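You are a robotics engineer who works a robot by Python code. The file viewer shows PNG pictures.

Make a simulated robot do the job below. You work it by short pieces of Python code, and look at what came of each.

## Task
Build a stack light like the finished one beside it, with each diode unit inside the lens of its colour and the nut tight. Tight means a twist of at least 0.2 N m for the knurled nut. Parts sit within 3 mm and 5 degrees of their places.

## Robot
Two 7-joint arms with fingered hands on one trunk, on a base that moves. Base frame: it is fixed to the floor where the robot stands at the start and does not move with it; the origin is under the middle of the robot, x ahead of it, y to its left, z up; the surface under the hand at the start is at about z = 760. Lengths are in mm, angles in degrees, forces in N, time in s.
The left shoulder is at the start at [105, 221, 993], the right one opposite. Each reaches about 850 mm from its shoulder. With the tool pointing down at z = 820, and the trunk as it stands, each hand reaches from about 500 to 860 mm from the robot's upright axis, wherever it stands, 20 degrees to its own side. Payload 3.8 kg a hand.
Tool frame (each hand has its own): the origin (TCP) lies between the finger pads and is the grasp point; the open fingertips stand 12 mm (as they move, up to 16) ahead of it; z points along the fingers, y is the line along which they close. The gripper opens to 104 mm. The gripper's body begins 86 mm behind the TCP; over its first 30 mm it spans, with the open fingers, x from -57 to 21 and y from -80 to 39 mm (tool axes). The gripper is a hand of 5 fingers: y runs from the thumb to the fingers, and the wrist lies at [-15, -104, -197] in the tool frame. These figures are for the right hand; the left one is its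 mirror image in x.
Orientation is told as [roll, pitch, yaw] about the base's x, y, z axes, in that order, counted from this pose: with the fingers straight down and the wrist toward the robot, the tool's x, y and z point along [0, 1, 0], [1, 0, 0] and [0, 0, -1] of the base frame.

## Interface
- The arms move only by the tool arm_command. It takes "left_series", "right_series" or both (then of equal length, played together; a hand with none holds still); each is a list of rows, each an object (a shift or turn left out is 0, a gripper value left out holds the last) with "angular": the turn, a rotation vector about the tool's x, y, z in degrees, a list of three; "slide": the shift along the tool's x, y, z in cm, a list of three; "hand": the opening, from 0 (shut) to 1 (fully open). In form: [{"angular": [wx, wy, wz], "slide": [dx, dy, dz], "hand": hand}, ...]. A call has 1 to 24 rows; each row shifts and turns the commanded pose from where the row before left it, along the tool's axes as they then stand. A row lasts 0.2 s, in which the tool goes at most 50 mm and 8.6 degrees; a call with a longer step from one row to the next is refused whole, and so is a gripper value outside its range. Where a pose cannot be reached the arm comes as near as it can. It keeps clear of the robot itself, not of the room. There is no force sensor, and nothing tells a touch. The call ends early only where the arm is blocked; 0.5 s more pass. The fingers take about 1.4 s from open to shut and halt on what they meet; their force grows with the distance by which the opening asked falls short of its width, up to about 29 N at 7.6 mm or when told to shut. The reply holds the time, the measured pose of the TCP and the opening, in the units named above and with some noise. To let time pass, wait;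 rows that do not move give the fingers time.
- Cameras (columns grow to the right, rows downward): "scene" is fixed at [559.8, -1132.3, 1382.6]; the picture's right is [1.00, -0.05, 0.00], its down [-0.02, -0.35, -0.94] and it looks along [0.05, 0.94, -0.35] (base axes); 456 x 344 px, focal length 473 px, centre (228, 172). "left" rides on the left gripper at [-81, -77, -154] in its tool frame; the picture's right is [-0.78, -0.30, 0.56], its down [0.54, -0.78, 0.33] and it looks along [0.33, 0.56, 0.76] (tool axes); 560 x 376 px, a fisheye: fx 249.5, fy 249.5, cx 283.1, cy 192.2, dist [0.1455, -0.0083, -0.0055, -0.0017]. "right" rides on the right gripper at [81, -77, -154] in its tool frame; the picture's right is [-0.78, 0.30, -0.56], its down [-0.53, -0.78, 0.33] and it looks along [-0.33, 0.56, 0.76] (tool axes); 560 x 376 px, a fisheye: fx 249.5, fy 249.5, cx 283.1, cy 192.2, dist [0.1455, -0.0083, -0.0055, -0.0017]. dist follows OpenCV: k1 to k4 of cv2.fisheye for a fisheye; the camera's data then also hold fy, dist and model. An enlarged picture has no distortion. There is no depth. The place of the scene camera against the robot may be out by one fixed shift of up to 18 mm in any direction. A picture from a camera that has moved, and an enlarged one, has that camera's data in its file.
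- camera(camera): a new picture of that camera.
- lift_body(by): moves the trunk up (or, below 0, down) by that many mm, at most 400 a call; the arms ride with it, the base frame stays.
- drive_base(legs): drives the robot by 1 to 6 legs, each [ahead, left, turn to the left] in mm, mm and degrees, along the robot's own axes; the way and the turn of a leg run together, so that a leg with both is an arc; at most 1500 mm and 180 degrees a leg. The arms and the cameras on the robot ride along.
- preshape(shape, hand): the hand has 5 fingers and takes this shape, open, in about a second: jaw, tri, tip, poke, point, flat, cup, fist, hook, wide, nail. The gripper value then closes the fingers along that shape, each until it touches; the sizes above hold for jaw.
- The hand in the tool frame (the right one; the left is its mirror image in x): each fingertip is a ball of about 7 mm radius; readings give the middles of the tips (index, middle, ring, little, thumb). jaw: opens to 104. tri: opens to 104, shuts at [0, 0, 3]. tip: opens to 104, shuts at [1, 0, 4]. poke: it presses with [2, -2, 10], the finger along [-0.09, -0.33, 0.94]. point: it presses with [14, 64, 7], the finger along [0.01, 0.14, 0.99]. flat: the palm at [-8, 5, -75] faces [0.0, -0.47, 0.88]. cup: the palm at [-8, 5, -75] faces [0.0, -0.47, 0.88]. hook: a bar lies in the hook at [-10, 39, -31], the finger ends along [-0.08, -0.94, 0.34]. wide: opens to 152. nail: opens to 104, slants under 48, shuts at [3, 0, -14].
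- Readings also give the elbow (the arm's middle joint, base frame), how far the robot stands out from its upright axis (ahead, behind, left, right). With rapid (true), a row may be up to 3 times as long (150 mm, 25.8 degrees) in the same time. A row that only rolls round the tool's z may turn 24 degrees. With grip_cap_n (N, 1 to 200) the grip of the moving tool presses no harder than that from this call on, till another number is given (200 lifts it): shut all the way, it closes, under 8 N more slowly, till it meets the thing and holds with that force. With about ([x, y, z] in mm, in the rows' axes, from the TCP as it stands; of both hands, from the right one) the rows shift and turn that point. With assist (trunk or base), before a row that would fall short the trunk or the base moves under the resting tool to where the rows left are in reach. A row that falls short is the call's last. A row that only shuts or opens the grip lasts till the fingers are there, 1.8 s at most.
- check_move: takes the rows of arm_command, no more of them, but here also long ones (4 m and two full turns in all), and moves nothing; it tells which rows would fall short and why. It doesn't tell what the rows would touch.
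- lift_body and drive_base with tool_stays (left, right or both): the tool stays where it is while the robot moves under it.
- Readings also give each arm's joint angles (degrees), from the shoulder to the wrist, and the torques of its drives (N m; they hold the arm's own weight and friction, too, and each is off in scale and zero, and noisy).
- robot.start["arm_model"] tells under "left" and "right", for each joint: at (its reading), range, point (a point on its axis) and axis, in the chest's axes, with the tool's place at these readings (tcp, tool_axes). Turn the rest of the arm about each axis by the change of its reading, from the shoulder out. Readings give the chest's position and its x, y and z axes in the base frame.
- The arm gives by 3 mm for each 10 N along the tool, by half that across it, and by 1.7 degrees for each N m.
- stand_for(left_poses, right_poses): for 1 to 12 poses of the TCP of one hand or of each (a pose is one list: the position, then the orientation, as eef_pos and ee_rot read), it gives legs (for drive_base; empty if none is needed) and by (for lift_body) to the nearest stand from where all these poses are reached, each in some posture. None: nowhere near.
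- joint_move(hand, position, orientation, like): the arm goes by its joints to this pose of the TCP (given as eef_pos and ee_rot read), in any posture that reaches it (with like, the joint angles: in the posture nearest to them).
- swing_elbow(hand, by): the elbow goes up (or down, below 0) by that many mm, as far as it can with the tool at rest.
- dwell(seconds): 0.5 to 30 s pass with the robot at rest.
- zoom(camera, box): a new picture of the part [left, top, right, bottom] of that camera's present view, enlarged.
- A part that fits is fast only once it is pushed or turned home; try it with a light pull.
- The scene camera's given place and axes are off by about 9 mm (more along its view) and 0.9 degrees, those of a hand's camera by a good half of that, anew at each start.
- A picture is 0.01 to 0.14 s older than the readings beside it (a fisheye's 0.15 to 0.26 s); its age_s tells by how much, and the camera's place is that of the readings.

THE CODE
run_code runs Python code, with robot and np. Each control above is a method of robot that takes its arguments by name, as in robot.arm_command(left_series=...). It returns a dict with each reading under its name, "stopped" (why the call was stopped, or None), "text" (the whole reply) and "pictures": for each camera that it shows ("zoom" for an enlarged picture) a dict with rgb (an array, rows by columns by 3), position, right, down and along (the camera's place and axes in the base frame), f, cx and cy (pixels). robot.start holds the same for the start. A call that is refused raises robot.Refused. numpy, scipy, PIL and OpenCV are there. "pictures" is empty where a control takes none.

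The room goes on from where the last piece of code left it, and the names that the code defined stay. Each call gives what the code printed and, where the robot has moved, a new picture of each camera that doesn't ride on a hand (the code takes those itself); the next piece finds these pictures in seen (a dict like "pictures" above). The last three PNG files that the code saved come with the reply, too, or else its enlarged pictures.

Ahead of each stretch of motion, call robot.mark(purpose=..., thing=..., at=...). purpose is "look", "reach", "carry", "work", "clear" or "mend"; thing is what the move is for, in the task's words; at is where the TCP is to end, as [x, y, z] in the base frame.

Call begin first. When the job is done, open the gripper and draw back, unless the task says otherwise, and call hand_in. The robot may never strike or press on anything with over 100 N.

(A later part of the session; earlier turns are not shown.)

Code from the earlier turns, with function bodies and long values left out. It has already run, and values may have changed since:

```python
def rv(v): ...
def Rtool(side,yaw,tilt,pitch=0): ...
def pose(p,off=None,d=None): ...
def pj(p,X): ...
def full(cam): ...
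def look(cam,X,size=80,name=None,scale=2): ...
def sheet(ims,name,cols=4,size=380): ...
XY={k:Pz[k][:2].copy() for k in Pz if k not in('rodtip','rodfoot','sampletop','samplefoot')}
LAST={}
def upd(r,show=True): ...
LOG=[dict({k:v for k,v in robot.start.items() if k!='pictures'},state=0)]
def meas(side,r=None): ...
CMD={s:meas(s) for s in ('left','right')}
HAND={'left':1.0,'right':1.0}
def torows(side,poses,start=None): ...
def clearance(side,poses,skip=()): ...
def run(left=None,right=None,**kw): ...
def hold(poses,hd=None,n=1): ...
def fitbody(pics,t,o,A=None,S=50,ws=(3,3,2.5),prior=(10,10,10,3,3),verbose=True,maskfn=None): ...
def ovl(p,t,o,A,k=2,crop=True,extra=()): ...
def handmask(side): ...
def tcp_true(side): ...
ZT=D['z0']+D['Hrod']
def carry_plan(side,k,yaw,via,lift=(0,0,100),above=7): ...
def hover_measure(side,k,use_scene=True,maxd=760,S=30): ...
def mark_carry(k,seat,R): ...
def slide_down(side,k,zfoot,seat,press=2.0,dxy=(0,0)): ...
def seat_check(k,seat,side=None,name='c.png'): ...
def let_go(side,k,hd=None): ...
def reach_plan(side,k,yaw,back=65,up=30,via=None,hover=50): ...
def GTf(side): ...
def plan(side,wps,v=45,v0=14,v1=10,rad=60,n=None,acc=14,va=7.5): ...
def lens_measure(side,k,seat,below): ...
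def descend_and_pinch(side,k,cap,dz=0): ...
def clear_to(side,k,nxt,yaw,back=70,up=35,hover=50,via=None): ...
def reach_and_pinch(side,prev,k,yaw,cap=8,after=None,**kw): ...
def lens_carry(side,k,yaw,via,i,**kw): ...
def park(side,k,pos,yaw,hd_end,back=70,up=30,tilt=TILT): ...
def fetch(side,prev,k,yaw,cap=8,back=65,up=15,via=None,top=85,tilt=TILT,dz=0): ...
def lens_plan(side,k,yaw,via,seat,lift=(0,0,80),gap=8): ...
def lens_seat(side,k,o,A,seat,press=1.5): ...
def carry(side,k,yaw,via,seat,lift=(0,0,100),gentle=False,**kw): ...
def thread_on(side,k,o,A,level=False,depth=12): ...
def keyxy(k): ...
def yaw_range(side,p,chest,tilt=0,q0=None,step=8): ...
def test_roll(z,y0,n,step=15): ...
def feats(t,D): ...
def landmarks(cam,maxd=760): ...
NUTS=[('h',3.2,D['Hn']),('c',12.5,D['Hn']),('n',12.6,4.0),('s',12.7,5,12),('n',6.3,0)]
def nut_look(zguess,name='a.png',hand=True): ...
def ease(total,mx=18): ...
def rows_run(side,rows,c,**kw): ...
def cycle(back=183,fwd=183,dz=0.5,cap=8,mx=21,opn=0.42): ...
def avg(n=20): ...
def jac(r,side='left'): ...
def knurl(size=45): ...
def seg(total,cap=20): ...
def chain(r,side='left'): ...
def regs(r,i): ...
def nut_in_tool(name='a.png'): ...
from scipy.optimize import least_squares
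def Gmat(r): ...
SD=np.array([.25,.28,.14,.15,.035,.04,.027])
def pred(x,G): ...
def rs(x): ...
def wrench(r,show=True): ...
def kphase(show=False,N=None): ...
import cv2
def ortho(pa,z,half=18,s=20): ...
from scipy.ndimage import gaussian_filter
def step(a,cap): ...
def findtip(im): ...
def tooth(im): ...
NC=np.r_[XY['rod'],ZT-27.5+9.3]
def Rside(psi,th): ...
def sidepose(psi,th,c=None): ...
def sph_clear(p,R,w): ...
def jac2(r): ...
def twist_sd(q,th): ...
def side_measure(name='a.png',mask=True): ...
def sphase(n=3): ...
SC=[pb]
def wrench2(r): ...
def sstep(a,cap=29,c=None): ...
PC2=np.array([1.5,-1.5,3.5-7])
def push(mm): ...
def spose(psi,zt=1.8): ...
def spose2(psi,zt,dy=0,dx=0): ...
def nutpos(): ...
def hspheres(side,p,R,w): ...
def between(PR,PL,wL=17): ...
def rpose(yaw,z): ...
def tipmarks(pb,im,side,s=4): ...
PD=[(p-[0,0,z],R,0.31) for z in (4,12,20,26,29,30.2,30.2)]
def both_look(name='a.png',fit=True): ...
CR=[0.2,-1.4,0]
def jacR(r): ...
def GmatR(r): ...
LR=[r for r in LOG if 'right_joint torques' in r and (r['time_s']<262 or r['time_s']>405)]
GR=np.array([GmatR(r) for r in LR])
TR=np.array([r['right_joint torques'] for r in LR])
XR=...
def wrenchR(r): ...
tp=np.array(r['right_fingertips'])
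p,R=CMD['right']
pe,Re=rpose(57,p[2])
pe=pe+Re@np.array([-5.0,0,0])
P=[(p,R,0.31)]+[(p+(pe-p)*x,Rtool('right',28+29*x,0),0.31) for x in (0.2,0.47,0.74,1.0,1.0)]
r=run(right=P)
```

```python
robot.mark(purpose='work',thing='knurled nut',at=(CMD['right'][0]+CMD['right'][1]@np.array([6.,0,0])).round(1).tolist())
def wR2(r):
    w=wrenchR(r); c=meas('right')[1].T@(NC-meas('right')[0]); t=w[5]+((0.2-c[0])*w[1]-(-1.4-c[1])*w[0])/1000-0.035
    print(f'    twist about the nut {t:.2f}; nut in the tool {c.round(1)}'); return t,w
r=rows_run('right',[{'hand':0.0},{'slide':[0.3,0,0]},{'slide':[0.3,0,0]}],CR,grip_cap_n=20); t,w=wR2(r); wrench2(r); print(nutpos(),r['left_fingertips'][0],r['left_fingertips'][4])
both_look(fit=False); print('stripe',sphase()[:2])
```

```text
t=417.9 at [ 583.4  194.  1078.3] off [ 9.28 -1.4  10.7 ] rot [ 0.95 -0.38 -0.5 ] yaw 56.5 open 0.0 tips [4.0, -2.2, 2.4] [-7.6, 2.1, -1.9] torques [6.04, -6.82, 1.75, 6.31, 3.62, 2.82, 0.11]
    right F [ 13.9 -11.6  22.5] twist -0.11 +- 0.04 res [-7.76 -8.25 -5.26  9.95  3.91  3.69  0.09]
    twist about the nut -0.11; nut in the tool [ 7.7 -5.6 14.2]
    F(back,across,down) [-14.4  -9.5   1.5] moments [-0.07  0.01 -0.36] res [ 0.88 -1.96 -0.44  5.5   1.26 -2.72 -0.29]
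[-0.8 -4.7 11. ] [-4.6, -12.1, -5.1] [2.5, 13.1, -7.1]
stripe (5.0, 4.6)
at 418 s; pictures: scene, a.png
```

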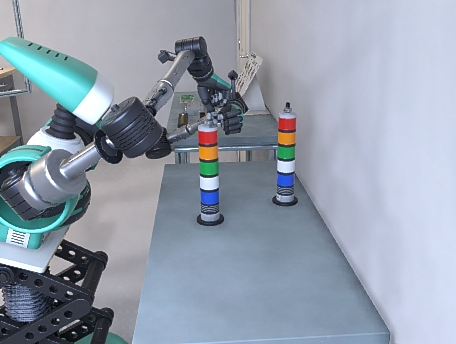

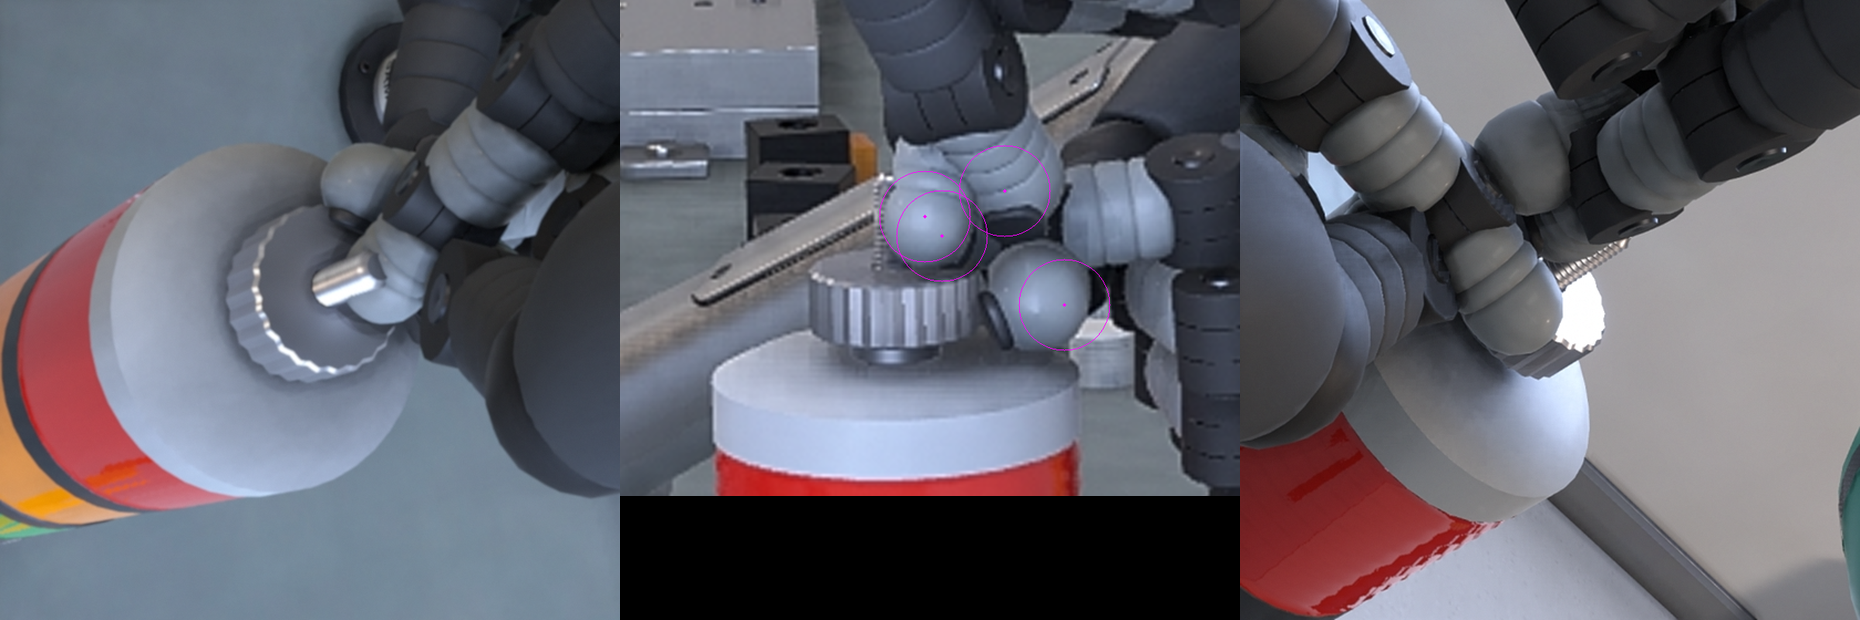

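```python
p,R=CMD['right']; q,Q=CMD['left']; bk=-np.r_[Q[:2,2],0]/np.linalg.norm(Q[:2,2])
PR=[(p+[0,0,z],R,h_) for z,h_ in ((6,0.1),(14,0.2),(24,0.3),(34,0.3),(42,0.3),(45,0.3),(45,0.3),(45,0.3))]
PL=[(q+bk*b_+[0,0,z],Q,h_) for b_,z,h_ in ((3,0,0.1),(7,1,0.2),(10,2,0.3),(12,3,0.4),(12,3,0.5),(12,3,0.5),(12,3,0.5),(12,3,0.5))]
robot.mark(purpose='mend',thing='knurled nut',at=PR[-1][0].round(1).tolist())
r=run(left=PL,right=PR); wrenchR(r); wrench2(r); print(r['left_fingertips'],r['right_fingertips'])
both_look(fit=False); ph,am_,pb=sphase(); SC.append(pb); print('stripe',ph,am_)
```

```text
t=420.6 left at [ 586.6  201.2 1067.9] off [ 1.02 -1.17  2.5 ] rot [-0.14  0.02  0.2 ] open 51.9 tips [-0.3, 32.3, 3.7] [-0.1, -32.9, 3.6]
t=420.6 right at [ 573.7  195.8 1112.9] off [-0.42  0.4   0.3 ] rot [-0.05 -0.08  0.1 ] open 32.4 tips [0.1, 23.4, 3.6] [0.3, -23.1, 3.6]
    right F [-0.2 -0.1  0.3] twist -0.04 +- 0.04 res [-0.14 -0.47 -0.08 -0.04 -0.03  0.1  -0.05]
    F(back,across,down) [-0.6 -0.1  0.4] moments [-0.01 -0.02 -0.16] res [-0.3   0.31 -0.28  0.11 -0.08  0.04 -0.  ]
[[-0.3, 32.3, 3.7], [8.4, -4.3, -47.8], [24.7, -7.8, -56.0], [36.5, -8.0, -62.5], [-0.1, -32.9, 3.6]] [[0.1, 23.4, 3.6], [-8.9, -2.7, -47.1], [-25.8, -6.3, -55.9], [-36.0, -7.4, -62.3], [0.3, -23.1, 3.6]]
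stripe 3.1 5.3
at 421 s; pictures: scene, a.png
```

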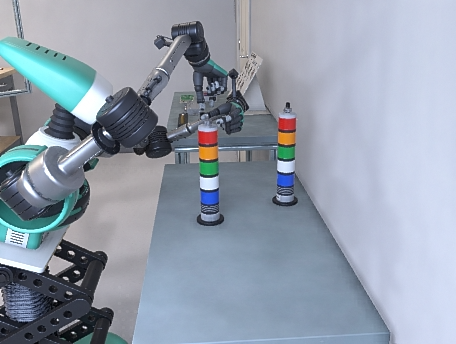

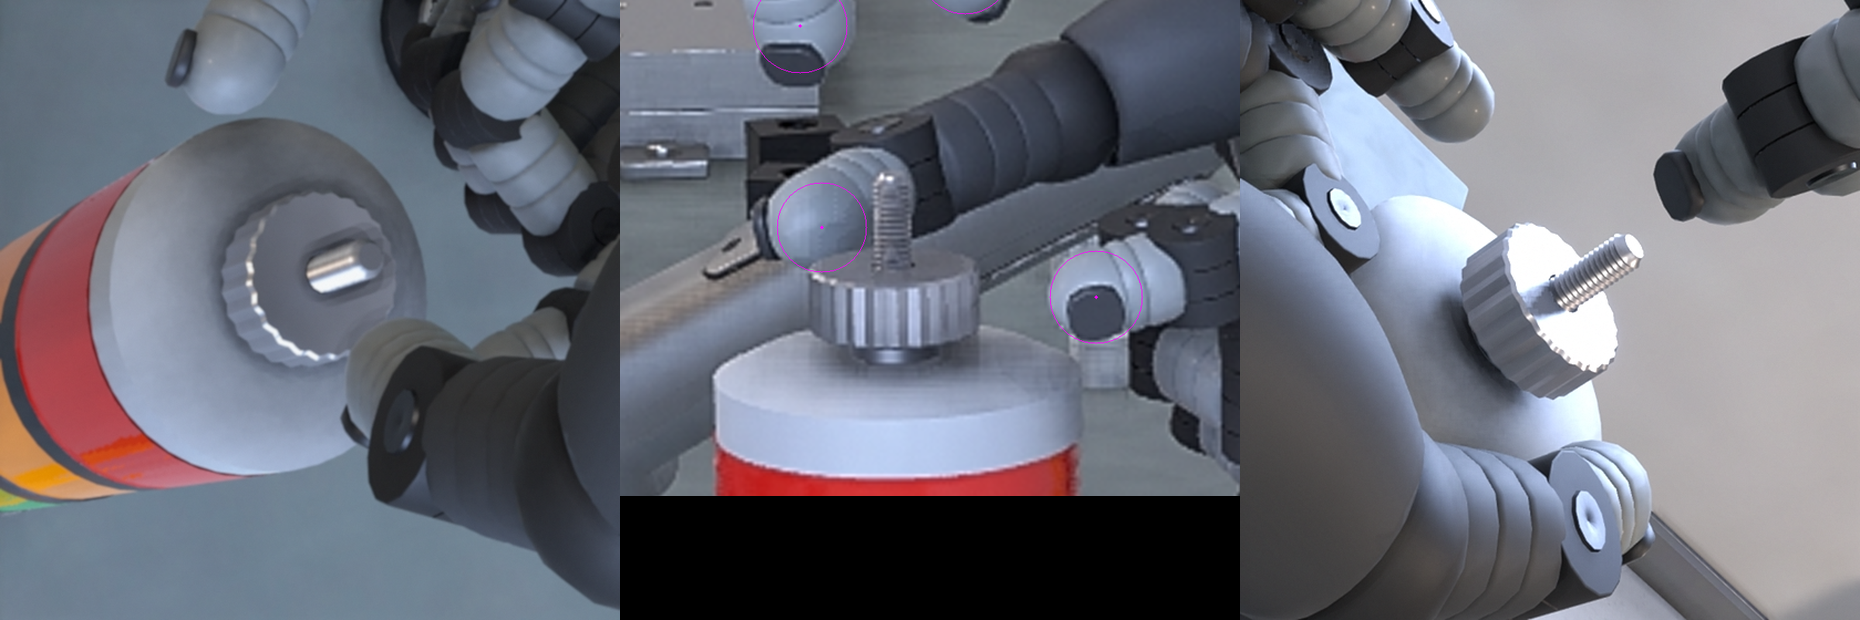

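```python
def RsideR(psi,th): return Rtool('right',psi,0)@rv([0,th,0])
def rside(psi,z,c=(-0.3,-0.3)):
    R=RsideR(psi,84); return NC-R@np.array([c[0],c[1],z]),R
print(np.round(RsideR(-35,84),2))
for PSI in (-25,-35):
    pe,Re=rside(PSI,30); zb=-Re[:,2]
    PR=plan('right',[(pe+zb*22+[0,0,32],None,None),(pe+zb*14+[0,0,4],Re,0.07),(pe,None,None)],rad=[25,10],v1=8)
    PS=[(*rside(PSI,z),0.07) for z in (20,10,2)]+[(*rside(PSI-a,2),0.07) for a in (8,16,24)]
    print('---',PSI,len(PR)); clearance('right',PR); clearance('right',PR+PS[:1]+[(*rside(PSI-a,17),0.07) for a in (8,16,24)])
    print(robot.check_move(right_series=torows('right',PR[1::2]+[PR[-1]]+PS))['text'][:400])
```

```text
[[ 0.06  0.82  0.57]
 [ 0.09 -0.57  0.81]
 [ 0.99  0.   -0.1 ]]
--- -25 17
right 17 rows; joint margin 3 ; near: {'rod': (17, 3), 'stack': (5, 16)} q [ 114.   40.  -76.  139. -158.   74.  -14.]
right 21 rows; joint margin 3 ; near: {'rod': (12, 18), 'stack': (3, 17)} q [ 130.   17.  -87.  130. -153.  108.    4.]
every row is in reach
right fingertips at the last pose, as now bent (base frame): [[590.0, 178.0, 1064.0], [534.0, 163.0, 1061.0], [523.0, 159.0, 1046.0], [517.0, 155.0, 1035.0], [559.0, 212.0, 1064.0]]
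--- -35 18
right 18 rows; joint margin 3 ; near: {'rod': (17, 3), 'stack': (5, 17)} q [ 125.   32.  -84.  138. -156.   89.   -3.]
right 22 rows; joint margin 2 ; near: {'rod': (12, 19), 'stack': (3, 18)} q [ 143.    8.  -94.  123. -138.  113.   17.]
every row is in reach
right fingertips at the last pose, as now bent (base frame): [[587.0, 175.0, 1064.0], [530.0, 171.0, 1060.0], [518.0, 169.0, 1045.0], [512.0, 166.0, 1035.0], [562.0, 215.0, 1064.0]]
at 421 s; pictures: scene
```

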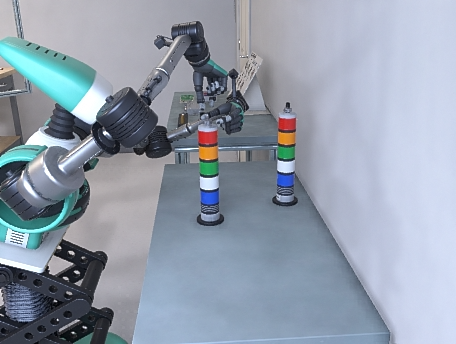

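```python
PSI=-20
pe,Re=rside(PSI,30,(0.5,-0.3)); zb=-Re[:,2]
PR=hold(plan('right',[(pe+zb*22+[0,0,32],None,None),(pe+zb*14+[0,0,4],Re,0.07),(pe,None,None)],rad=[25,10],v1=8))
p,R=CMD['left']; psi0=np.degrees(np.arctan2(R[1,1],R[0,1])); s=np.cumsum(ease(32,5.5))/32
c0=R.T@(NC-p); pz,Rz=spose(PSI,5.2); c1=Rz.T@(NC-pz); print(c0,c1)
PL=[]
for x in s:
    Rx=Rside(psi0+(PSI-psi0)*x,84); PL.append((NC-Rx@(c0+(c1-c0)*x),Rx,0.5-0.06*x))
PL=[(p,R,0.5)]*(len(PR)-len(PL)-2)+PL+[PL[-1]]*2
w=clearance('right',PR); clearance('left',PL[-10:]); print(between(PR,PL,50))
rr=robot.check_move(right_series=torows('right',PR),left_series=torows('left',PL)); print(rr['text'][:120]); assert rr['text'].startswith('every row')
robot.mark(purpose='mend',thing='knurled nut',at=pe.round(1).tolist())
r=run(left=PL,right=PR); wrench2(r); print(r['right_joint angles'],r['left_joint angles'])
def two_look(name='a.png',fit=True):
    ims=[]
    for side in ('left','right'):
        pa=look(side,np.r_[XY['rod'],ZT-18],80); a=pa['rgb']; pm,Rm=meas(side); print(side,'nut by the readings',(Rm.T@(NC-[0,0,0.6]-pm)).round(1))
        if fit:
            o,A=fitbody([pa],NUTS,np.r_[XY['rod'],ZT-27.5],None,maskfn=handmask(side),S=40,prior=(6,6,6,0.5,0.5),verbose=False); tt,Rr=tcp_true(side); d=Rr.T@(o+[0,0,8.7]-pose(pa)[1])
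            print('   by the camera',Rr.T@(o+[0,0,8.7]-tt),'ray',d/np.linalg.norm(d)); a=ovl(pa,NUTS,o,A,crop=False)
        ims.append(a)
    pb=look('scene',np.r_[XY['rod'],ZT-15],60); im=cv2.resize(pb['rgb'],None,fx=4,fy=4,interpolation=cv2.INTER_CUBIC); tipmarks(pb,im,'right'); tipmarks(pb,im,'left')
    sheet(ims+[im[4*90:4*250,4*130:4*330]],name,3,620)
two_look()
```

```text
[-0.19 -0.36 14.44] [-1.3  -1.01  5.72]
right 17 rows; joint margin 4 ; near: {'rod': (17, 2), 'stack': (5, 16)} q [ 109.   43.  -72.  139. -156.   65.  -19.]
left 10 rows; joint margin 21 ; near: {'rod': (17, 9), 'stack': (0, 6)} q [ 60.  54. -15. 113. 122. -55.  50.]
[(37, 0, 4), (39, 0, 4), (37, 0, 0), (35, 0, 0), (34, 0, 0), (33, 0, 0), (33, 0, 0), (34, 0, 0), (35, 0, 0), (36, 0, 0), (35, 0, 0), (34, 0, 0), (33, 0, 0), (31, 0, 0), (27, 0, 0), (18, 0, 0), (18, 0, 0)]
every row is in reach
left fingertips at the last pose, as now bent (base frame): [[607.0, 183.0, 1066.0], [589.0, 244.0
t=424.5 left at [ 576.4  198.6 1066.2] off [-0.57 -0.32  2.82] rot [-0.06  0.13  0.2 ] open 46.7 tips [-0.4, 31.6, 3.9] [-1.7, -31.8, 2.0]
t=424.5 right at [ 563.5  166.8 1065.5] off [-0.59  1.19 -1.22] rot [-0.02  0.22 -0.3 ] open 7.9 tips [1.7, 7.3, 1.9] [0.2, -6.1, 1.3]
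    F(back,across,down) [-0.3  0.8  0. ] moments [0.   0.01 0.09] res [-0.26 -0.53  0.06 -0.03 -0.05  0.01 -0.  ]
[123.6, 45.4, -85.4, 138.8, -155.7, 61.8, -8.5] [71.4, 66.7, -32.5, 113.0, 137.8, -45.1, 39.9]
left nut by the readings [ 2.2 -0.6  5.6]
   by the camera [ 2.05 -1.43  6.72] ray [0.41 0.4  0.82]
right nut by the readings [ 1.1  0.5 29. ]
   by the camera [ 1.75 -2.16 26.41] ray [-0.36  0.35  0.86]
at 425 s; pictures: scene, a.png
```

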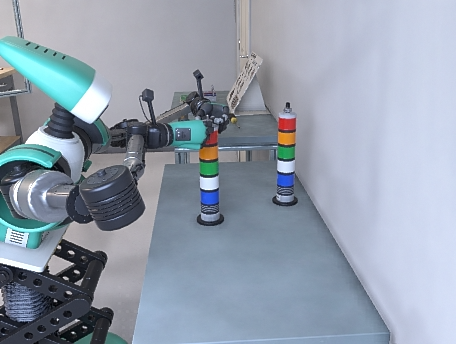

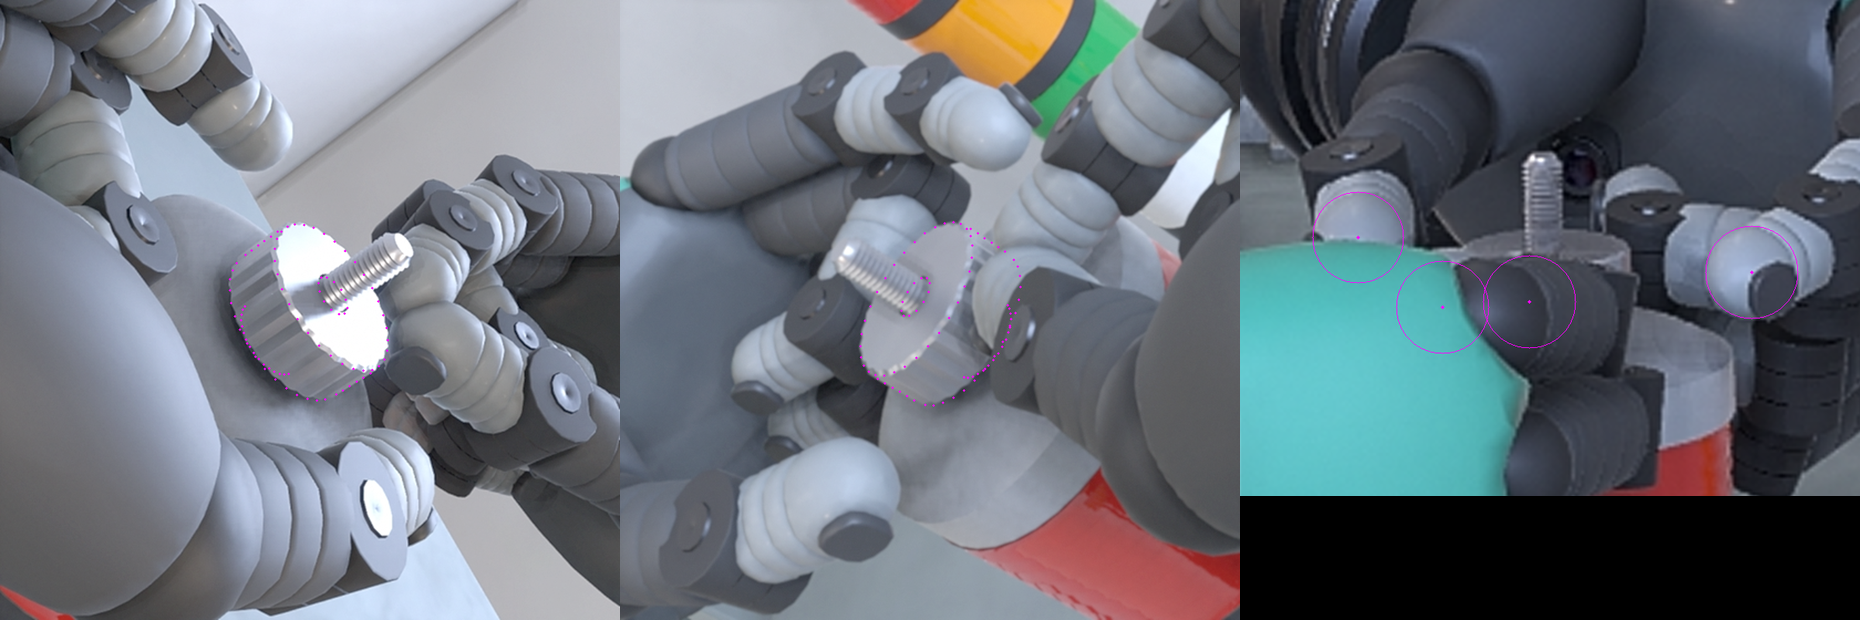

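```python
p,R=CMD['right']; q,Q=CMD['left']; fR=np.r_[R[:2,2],0]/np.linalg.norm(R[:2,2]); fL=np.r_[Q[:2,2],0]/np.linalg.norm(Q[:2,2])
pr=p+[0,0,-2]+R[:,1]*-1.3+fR*4; ql=q+[0,0,-1.5]+fL*0.5
robot.mark(purpose='work',thing='knurled nut',at=ql.round(1).tolist())
r=run(left=[(ql,Q,0.36),(ql,Q,0.36)],right=[((p+pr)/2,R,0.13),(pr,R,0.13)])
r=rows_run('left',[{'hand':0.0},{'slide':(Q.T@fL*0.2).tolist()},{'slide':(Q.T@fL*0.2).tolist()}],PC2,grip_cap_n=29); wrench2(r)
def wrenchR2(r):
    e=(np.array(r['right_joint torques'])-pred(XR,GmatR(r)))/XR[21:28]; Q=rv([0,84,0]); B=np.zeros((6,6)); B[:3,:3]=Q.T; B[3:,3:]=Q.T; J=jacR(r)@B
    pr=np.array([30,30,30,0.1,0.1,0.15]); W=1/np.array([.3,.3,.2,.2,.06,.06,.03]); Hh=(J*W[:,None]).T@(J*W[:,None])+np.diag(1/pr**2); w=np.linalg.solve(Hh,(J*W[:,None]).T@(e*W))
    print(f"    right F(forward,across,down) {np.round(w[:3],1)} res {np.round(e,2)}"); return w
wR0=wrenchR2(r); print(r['right_fingertips'][0],r['right_fingertips'][4],r['right_opening'])
two_look()
```

```text
t=425.5 left at [ 578.1  197.8 1064.7] off [ 1.3  -0.65  2.82] rot [0.03 0.09 0.3 ] open 35.7 tips [0.4, 24.1, 3.4] [0.1, -24.8, 3.7]
t=425.5 right at [ 562.7  169.6 1063.8] off [-1.54 -0.21 -0.92] rot [ 0.03  0.09 -0.1 ] open 10.7 tips [0.0, 13.5, 4.5] [-0.1, -15.6, 2.7]
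t=427.2 at [ 577.7  196.3 1064.6] off [2.27 1.61 2.72] rot [-0.06  0.13  0.4 ] yaw -19.6 open 16.9 tips [-0.6, 13.6, 4.5] [-0.6, -19.9, 2.8] torques [11.19, 2.89, 7.42, 3.11, 1.1, 0.67, 0.04]
    F(back,across,down) [-3.8 -1.4 -1.2] moments [-0.07 -0.01 -0.07] res [ 0.   -1.14  0.35  1.9   0.45 -0.19 -0.04]
    right F(forward,across,down) [-0.  -0.1 -0.4] res [ 0.14  0.1   0.18  0.06 -0.1  -0.1  -0.03]
[0.0, 13.5, 4.5] [-0.1, -15.6, 2.7] 10.7
left nut by the readings [ 0.8 -2.6  3.7]
   by the camera [ 0.81 -2.3   5.06] ray [0.41 0.4  0.82]
right nut by the readings [ 2.5  1.3 25.2]
   by the camera [ 2.72  0.12 22.31] ray [-0.36  0.36  0.86]
at 427 s; pictures: scene, a.png
```

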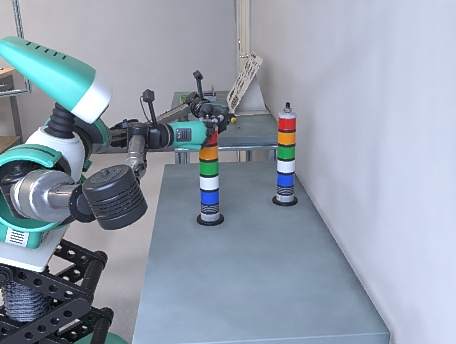

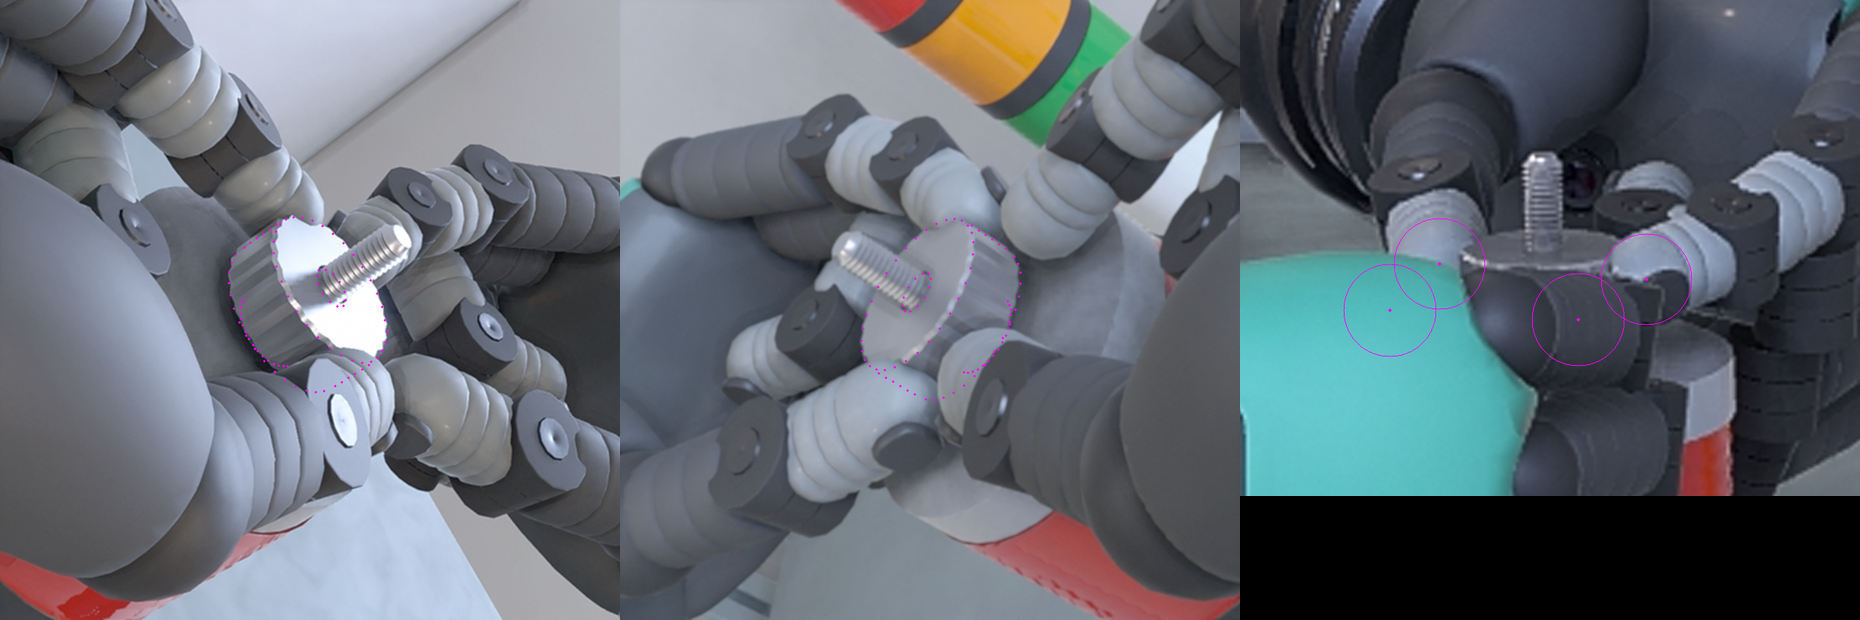

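```python
r=rows_run('right',[{'hand':0.05}],CR); print(r['right_fingertips'][0],r['right_fingertips'][4],r['right_opening']); wrench2(r); print(r['left_fingertips'][0],r['left_fingertips'][4],r['left_opening'])
two_look()
```

```text
t=428.8 at [ 564.   170.3 1063.6] off [-0.24  0.49 -1.12] rot [ 0.07  0.19 -0.1 ] yaw -20.1 open 4.1 tips [1.1, 9.9, 4.3] [0.2, -11.1, 3.9] torques [11.85, -0.07, 7.46, -1.86, -1.07, -0.06, -0.1]
[1.1, 9.9, 4.3] [0.2, -11.1, 3.9] 4.1
    F(back,across,down) [-5.1 -0.5 -1.1] moments [ 0.01  0.   -0.27] res [ 0.39 -1.54  0.14  1.97  0.33 -0.09  0.04]
[-0.6, 13.6, 4.5] [-0.6, -19.9, 2.8] 16.9
left nut by the readings [ 0.8 -2.6  3.7]
   by the camera [ 0.79 -2.18  5.46] ray [0.41 0.4  0.82]
right nut by the readings [ 2.6  1.3 25.4]
   by the camera [ 2.42  0.11 22.76] ray [-0.36  0.36  0.86]
at 429 s; pictures: scene, a.png
```

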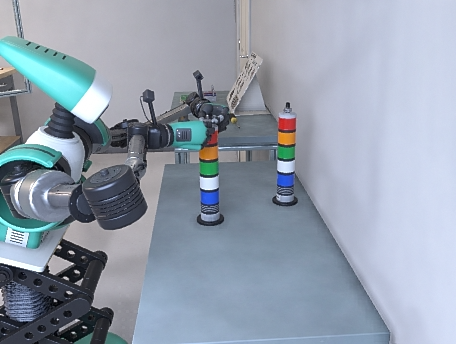

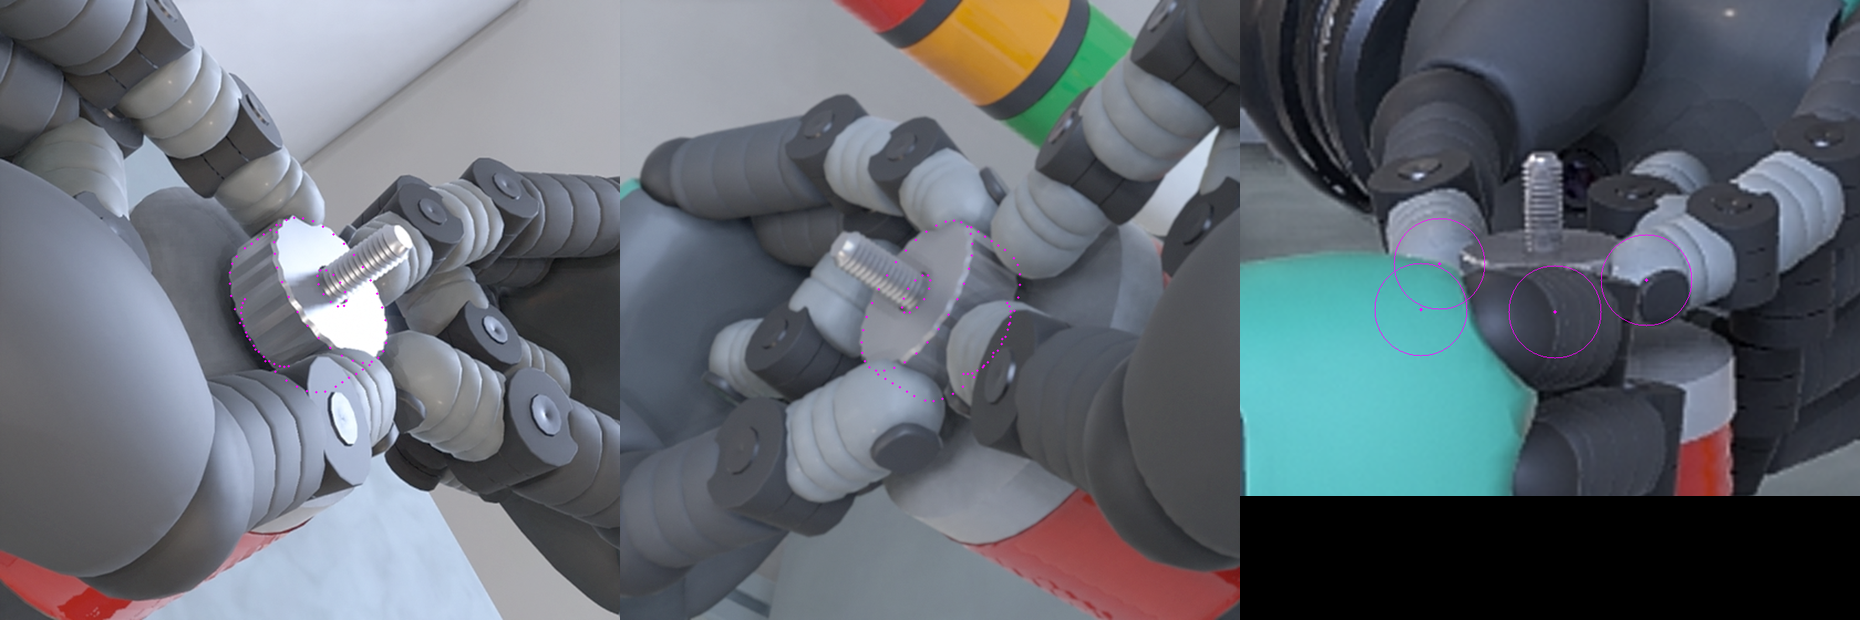

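```python
f=full('left'); uv=pj(f,np.r_[XY['rod'],ZT-17])[0]; KB=[float(uv[0]-42),float(uv[1]-32),float(uv[0]+42),float(uv[1]+32)]; KS=[knurl()]
f=full('right'); uv=pj(f,np.r_[XY['rod'],ZT-17])[0]; KBR=[float(uv[0]-42),float(uv[1]-32),float(uv[0]+42),float(uv[1]+32)]
def knurlR(): return robot.zoom(camera='right',box=KBR)['pictures']['zoom']['rgb']
KR=[knurlR()]
p,R=CMD['right']; fR=np.r_[R[:2,2],0]/np.linalg.norm(R[:2,2]); robot.mark(purpose='work',thing='knurled nut',at=(p+fR*5).round(1).tolist())
r=run(right=[(p+fR*x+R[:,1]*0.3,R,0.05) for x in (2,4.5,7.5,11,14,14)]); wrenchR2(r); wrench2(r); print(r['left_fingertips'][0],r['left_fingertips'][4])
KS.append(knurl()); KR.append(knurlR()); two_look(fit=False); sheet(KS[-2:]+KR[-2:],'b.png',2,600)
```

```text
t=430.5 right at [ 566.8  176.2 1065.6] off [-2.51 -6.66  0.88] rot [ 0.07  0.19 -0.4 ] open 5.1 tips [1.1, 9.9, 4.3] [-1.5, -10.7, 2.9]
time_s: 430.5
left_eef_pos: [577.6, 195.9, 1064.8]
left_ee_rot: [-83.9, 0.2, -19.6]
left_opening: 16.9
left_shape: tip
left_fingertips: [[-0.6, 13.6, 4.5], [7.8, -2.1, -58.6], [24.7, -5.4, -65.3], [37.0, -6.1, -71.1], [-0.6, -19.9, 2.8]]
left_joint angles: [71.3, 66.7, -32.6, 113.3, 137.5, -44.8, 40.1]
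left_joint torques: [12.45, 1.24, 7.09, 5.01, 1.25, 0.86, 0.14]
left_elbow: [291.6, 579.5, 936.3]
right_eef_pos: [566.8, 176.2, 1065.6]
right_ee_rot: [84.0, 0.2, -20.4]
right_opening: 5.1
right_shape: tip
right_fingertips: [[1.1, 9.9, 4.3], [-9.2, -4.2, -47.1], [-25.2, -6.7, -55.3], [-36.6, -7.9, -61.7], [-1.5, -10.7, 2.9]]
right_joint angles: [122.9, 42.5, -85.5, 137.0, -156.8, 62.9, -8.2]
right_joint torques: [11.31, -4.5, 7.32, -2.03, -1.2, -1.96, -0.13]
right_elbow: [402.2, -301.6, 1053.1]
right joints allow a turn about the tool's z of: [360.0, 0.0]
trunk travel left (down, up): [-94.0, 363.0]
robot x, y, heading: [68.5, 97.7, -0.0]
stands out: [577.0, 379.0, 559.0, 451.0]
chest position: [135.4, 95.9, 1006.7]
chest axes: [[0.9429, -0.0012, -0.3331], [0.0016, 1.0, 0.0009], [0.3331, -0.0014, 0.9429]]
Traceback (most recent call last):
  File "code158", line 6, in <module>
    r=run(right=[(p+fR*x+R[:,1]*0.3,R,0.05) for x in (2,4.5,7.5,11,14,14)]); wrenchR2(r); wrench2(r); print(r['left_fingertips'][0],r['left_fingertips'][4])
  File "code16", line 72, in run
    if r.get('stopped') or any(np.linalg.norm(meas(s)[0]-CMD[s][0])>6 for s in L): print(r['text']); raise RuntimeError('move fell short')
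                                                                                                     ^^^^^^^^^^^^^^^^^^^^^^^^^^^^^^^^^^^^^
RuntimeError: move fell short
at 431 s; pictures: scene, 1328_zoom.png, 1329_zoom.png
```

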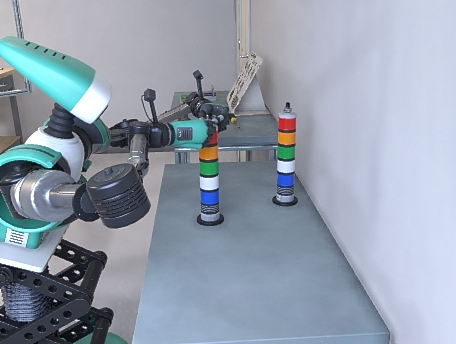

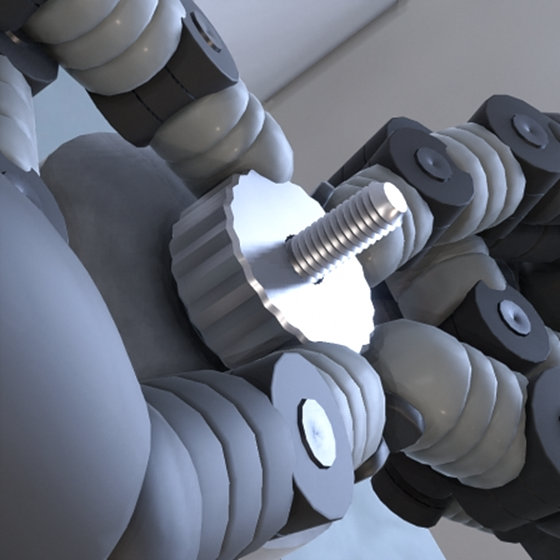

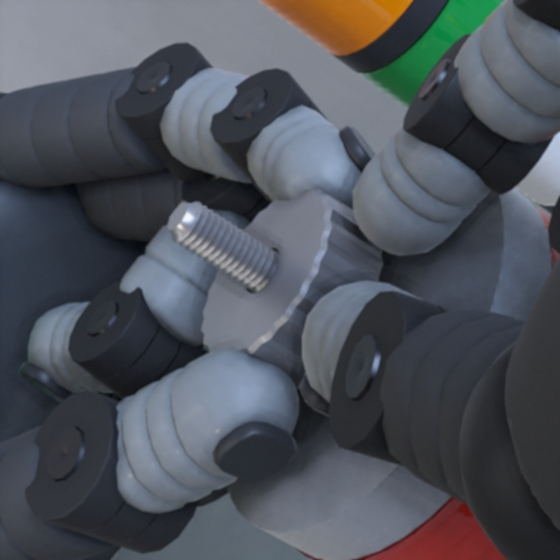

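```python
wrenchR2(LAST); wrench2(LAST)
KS.append(knurl()); KR.append(knurlR()); two_look(fit=False); sheet(KS[-2:]+KR[-2:],'b.png',2,600)
```

```text
right F(forward,across,down) [14.9 -0.6 -1.1] res [ 0.11 -3.89  0.39  0.15 -0.17 -1.91 -0.11]
    F(back,across,down) [-10.8   0.   -2.3] moments [-0.02  0.01 -0.58] res [ 1.23 -2.84  0.01  3.85  0.59  0.    0.06]
left nut by the readings [ 1.  -2.7  3.3]
right nut by the readings [-0.1  0.7 19.1]
at 431 s; pictures: a.png, b.png
```

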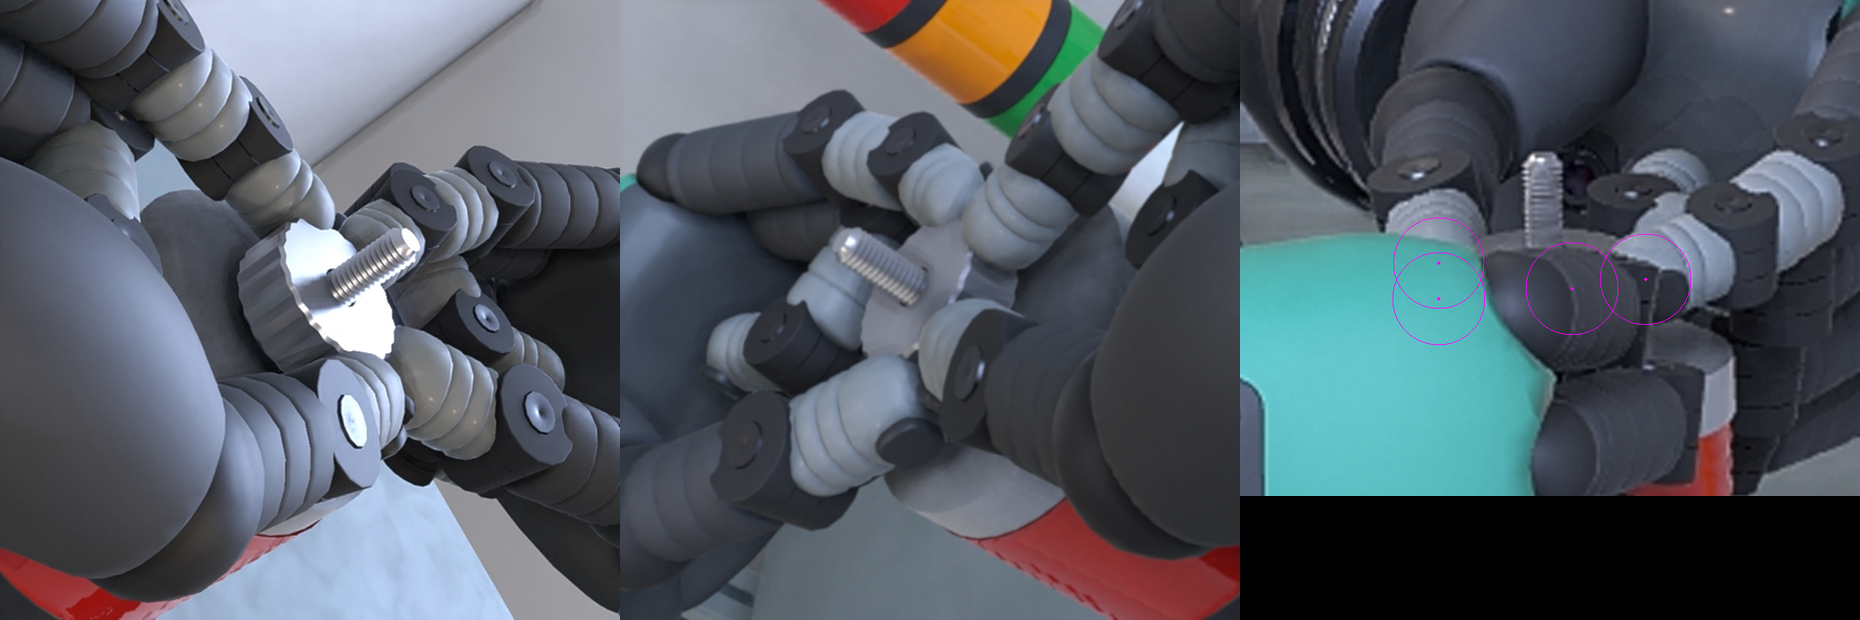

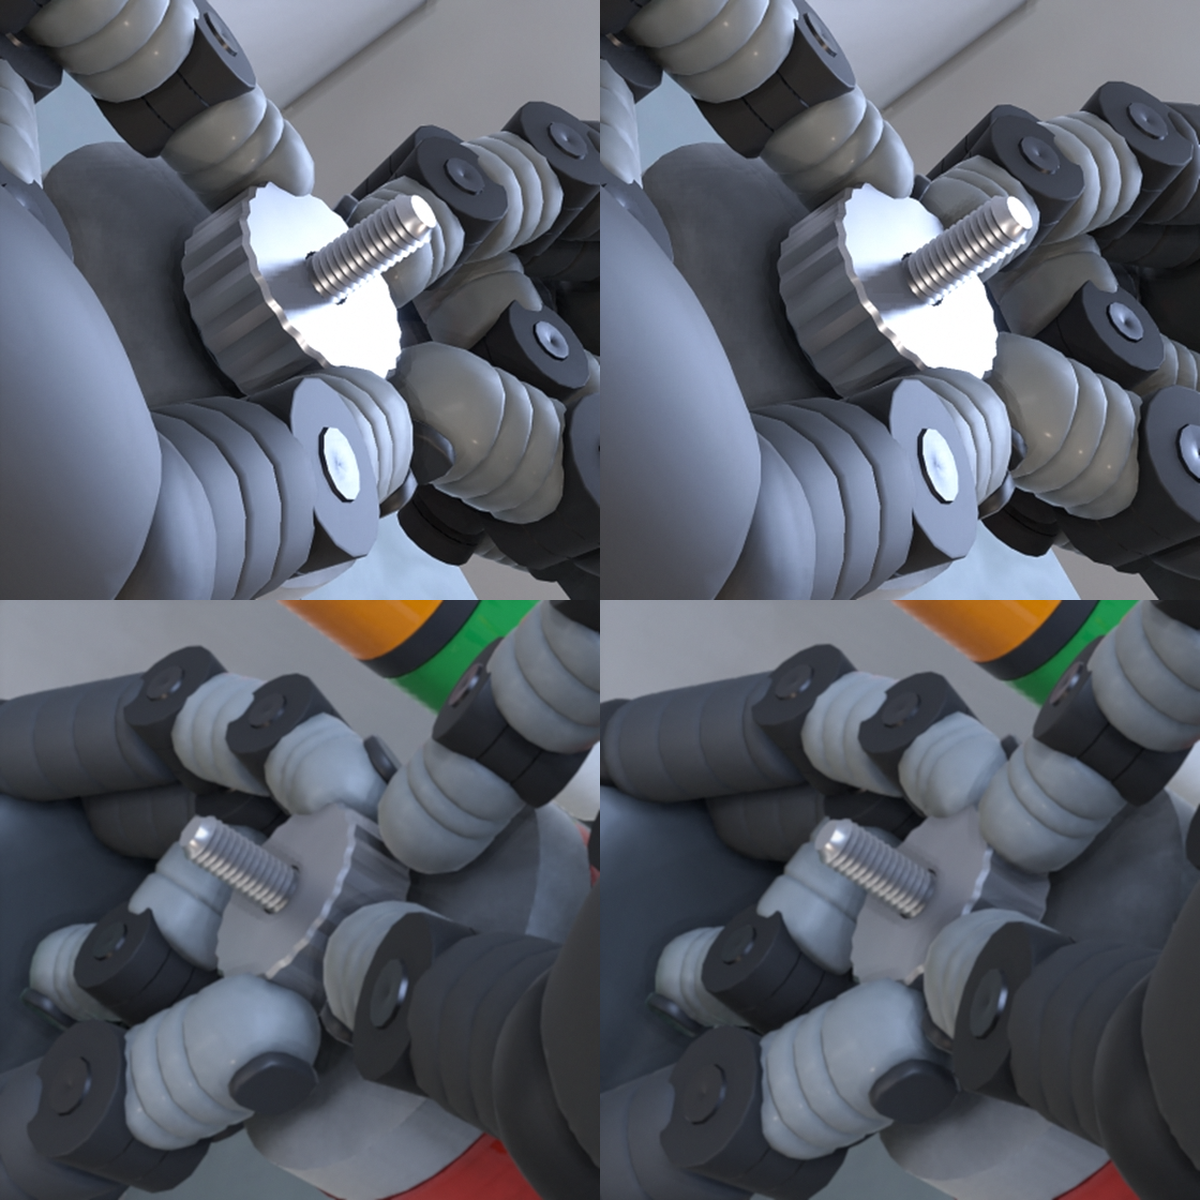

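```python
def run2(PL,PR,**kw):
    r=upd(robot.arm_command(left_series=torows('left',PL),right_series=torows('right',PR),**kw))
    for s,P in (('left',PL),('right',PR)): CMD[s]=P[-1][:2]; HAND[s]=P[-1][2]; print(s,'off',(meas(s)[0]-CMD[s][0]).round(1),'yaw',r[s+'_ee_rot'][2],'tips',r[s+'_fingertips'][0],r[s+'_fingertips'][4],'nut',(meas(s)[1].T@(NC-[0,0,0.6]-meas(s)[0])).round(1))
    wl=wrench2(r); wr=wrenchR2(r); KS.append(knurl()); KR.append(knurlR()); return wl,wr
p,R=CMD['right']; q,Q=CMD['left']; fR=np.r_[R[:2,2],0]/np.linalg.norm(R[:2,2]); fL=np.r_[Q[:2,2],0]/np.linalg.norm(Q[:2,2])
xs=(0.2,0.5,0.8,1.0)
wl,wr=run2([(q+(-fL*8.5+[0,0,-1.0])*x,Q,0.0) for x in xs],[(p+(fR*8+[0,0,-2.0])*x,R,0.05) for x in xs])
sheet(KS[-2:]+KR[-2:],'b.png',2,600)
```

```text
left off [-2.1 -5.   3.6] yaw -19.6 tips [0.7, 13.4, 4.0] [-0.7, -18.2, 3.0] nut [ 0.5 -0.7  4.5]
right off [ -4.9 -12.3   1.9] yaw -20.4 tips [1.1, 9.9, 4.3] [-0.2, -11.4, 2.2] nut [ 0.6  1.  17.2]
    F(back,across,down) [ 0.3 -2.4  0.2] moments [ 0.04  0.01 -0.01] res [ 0.12 -0.12  0.19  0.51  0.16 -0.4  -0.  ]
    right F(forward,across,down) [22.9  0.4  1.1] res [-1.13 -5.8  -0.96 -0.14  0.18 -2.48 -0.24]
at 432 s; pictures: scene, b.png
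```

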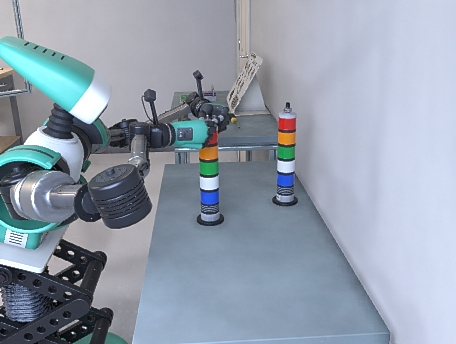

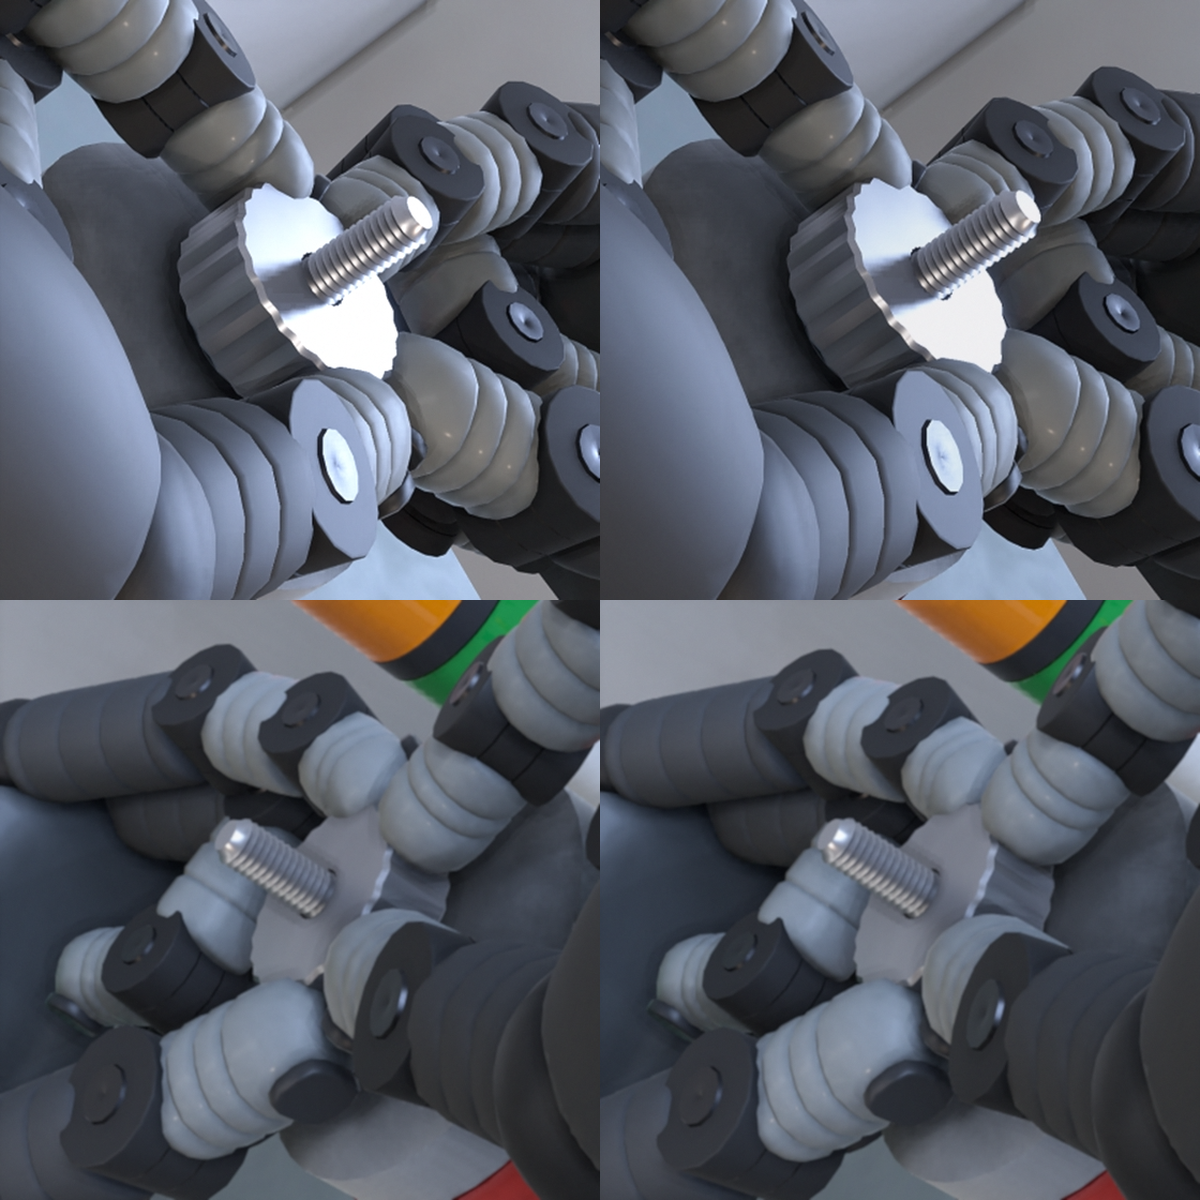

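```python
def swing2(a,pushL=0,pushR=0,n=2):
    out={}
    for s,ps in (('left',pushL),('right',pushR)):
        p,R=CMD[s]; P=[]
        for i in range(1,n+1):
            Z=rv([0,0,-a*i/n]); Rn=Z@R; fw=np.r_[Rn[:2,2],0]/np.linalg.norm(Rn[:2,2]); P.append((NC+Z@(p-NC)+fw*ps*i/n,Rn,HAND[s]))
        out[s]=P
    return run2(out['left'],out['right'])
def tipL(im):
    g=im.astype(float).mean(2); sub=g[170:240,360:430]; m=gaussian_filter(sub,3.0); v,u=np.unravel_index(m.argmax(),m.shape); return u+360,v+170
def crops(ims,name='b.png'):
    out=[]
    for im in ims:
        u,v=tipL(im); c=cv2.resize(im[v-40:v+180,u-240:u+30],None,fx=3,fy=3,interpolation=cv2.INTER_CUBIC).copy()
        for y in range(0,660,60): cv2.line(c,(0,y),(14,y),(255,255,0),1)
        out.append(c)
    sheet(out,name,2,810)
wl,wr=swing2(10,pushL=1.5)
crops(KS[-2:]); sheet(KR[-2:],'a.png',2,600)
```

```text
left off [-1.1 -3.5  3.3] yaw -29.7 tips [-1.4, 14.1, 3.7] [-0.7, -18.2, 3.0] nut [ 0.2 -1.9  4.8]
right off [ -5.7 -12.4   1.9] yaw -30.2 tips [0.6, 11.8, 4.8] [-0.3, -10.4, 1.7] nut [ 0.6 -0.6 17.5]
    F(back,across,down) [-5.3 -2.  -1.8] moments [ 0.07  0.   -0.49] res [ 1.28 -1.12  0.32  2.13  0.55 -0.15  0.12]
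    right F(forward,across,down) [26.3  0.5  1.9] res [-1.12 -5.16 -1.73 -2.55  0.25 -2.55 -0.28]
at 433 s; pictures: scene, b.png, a.png
```

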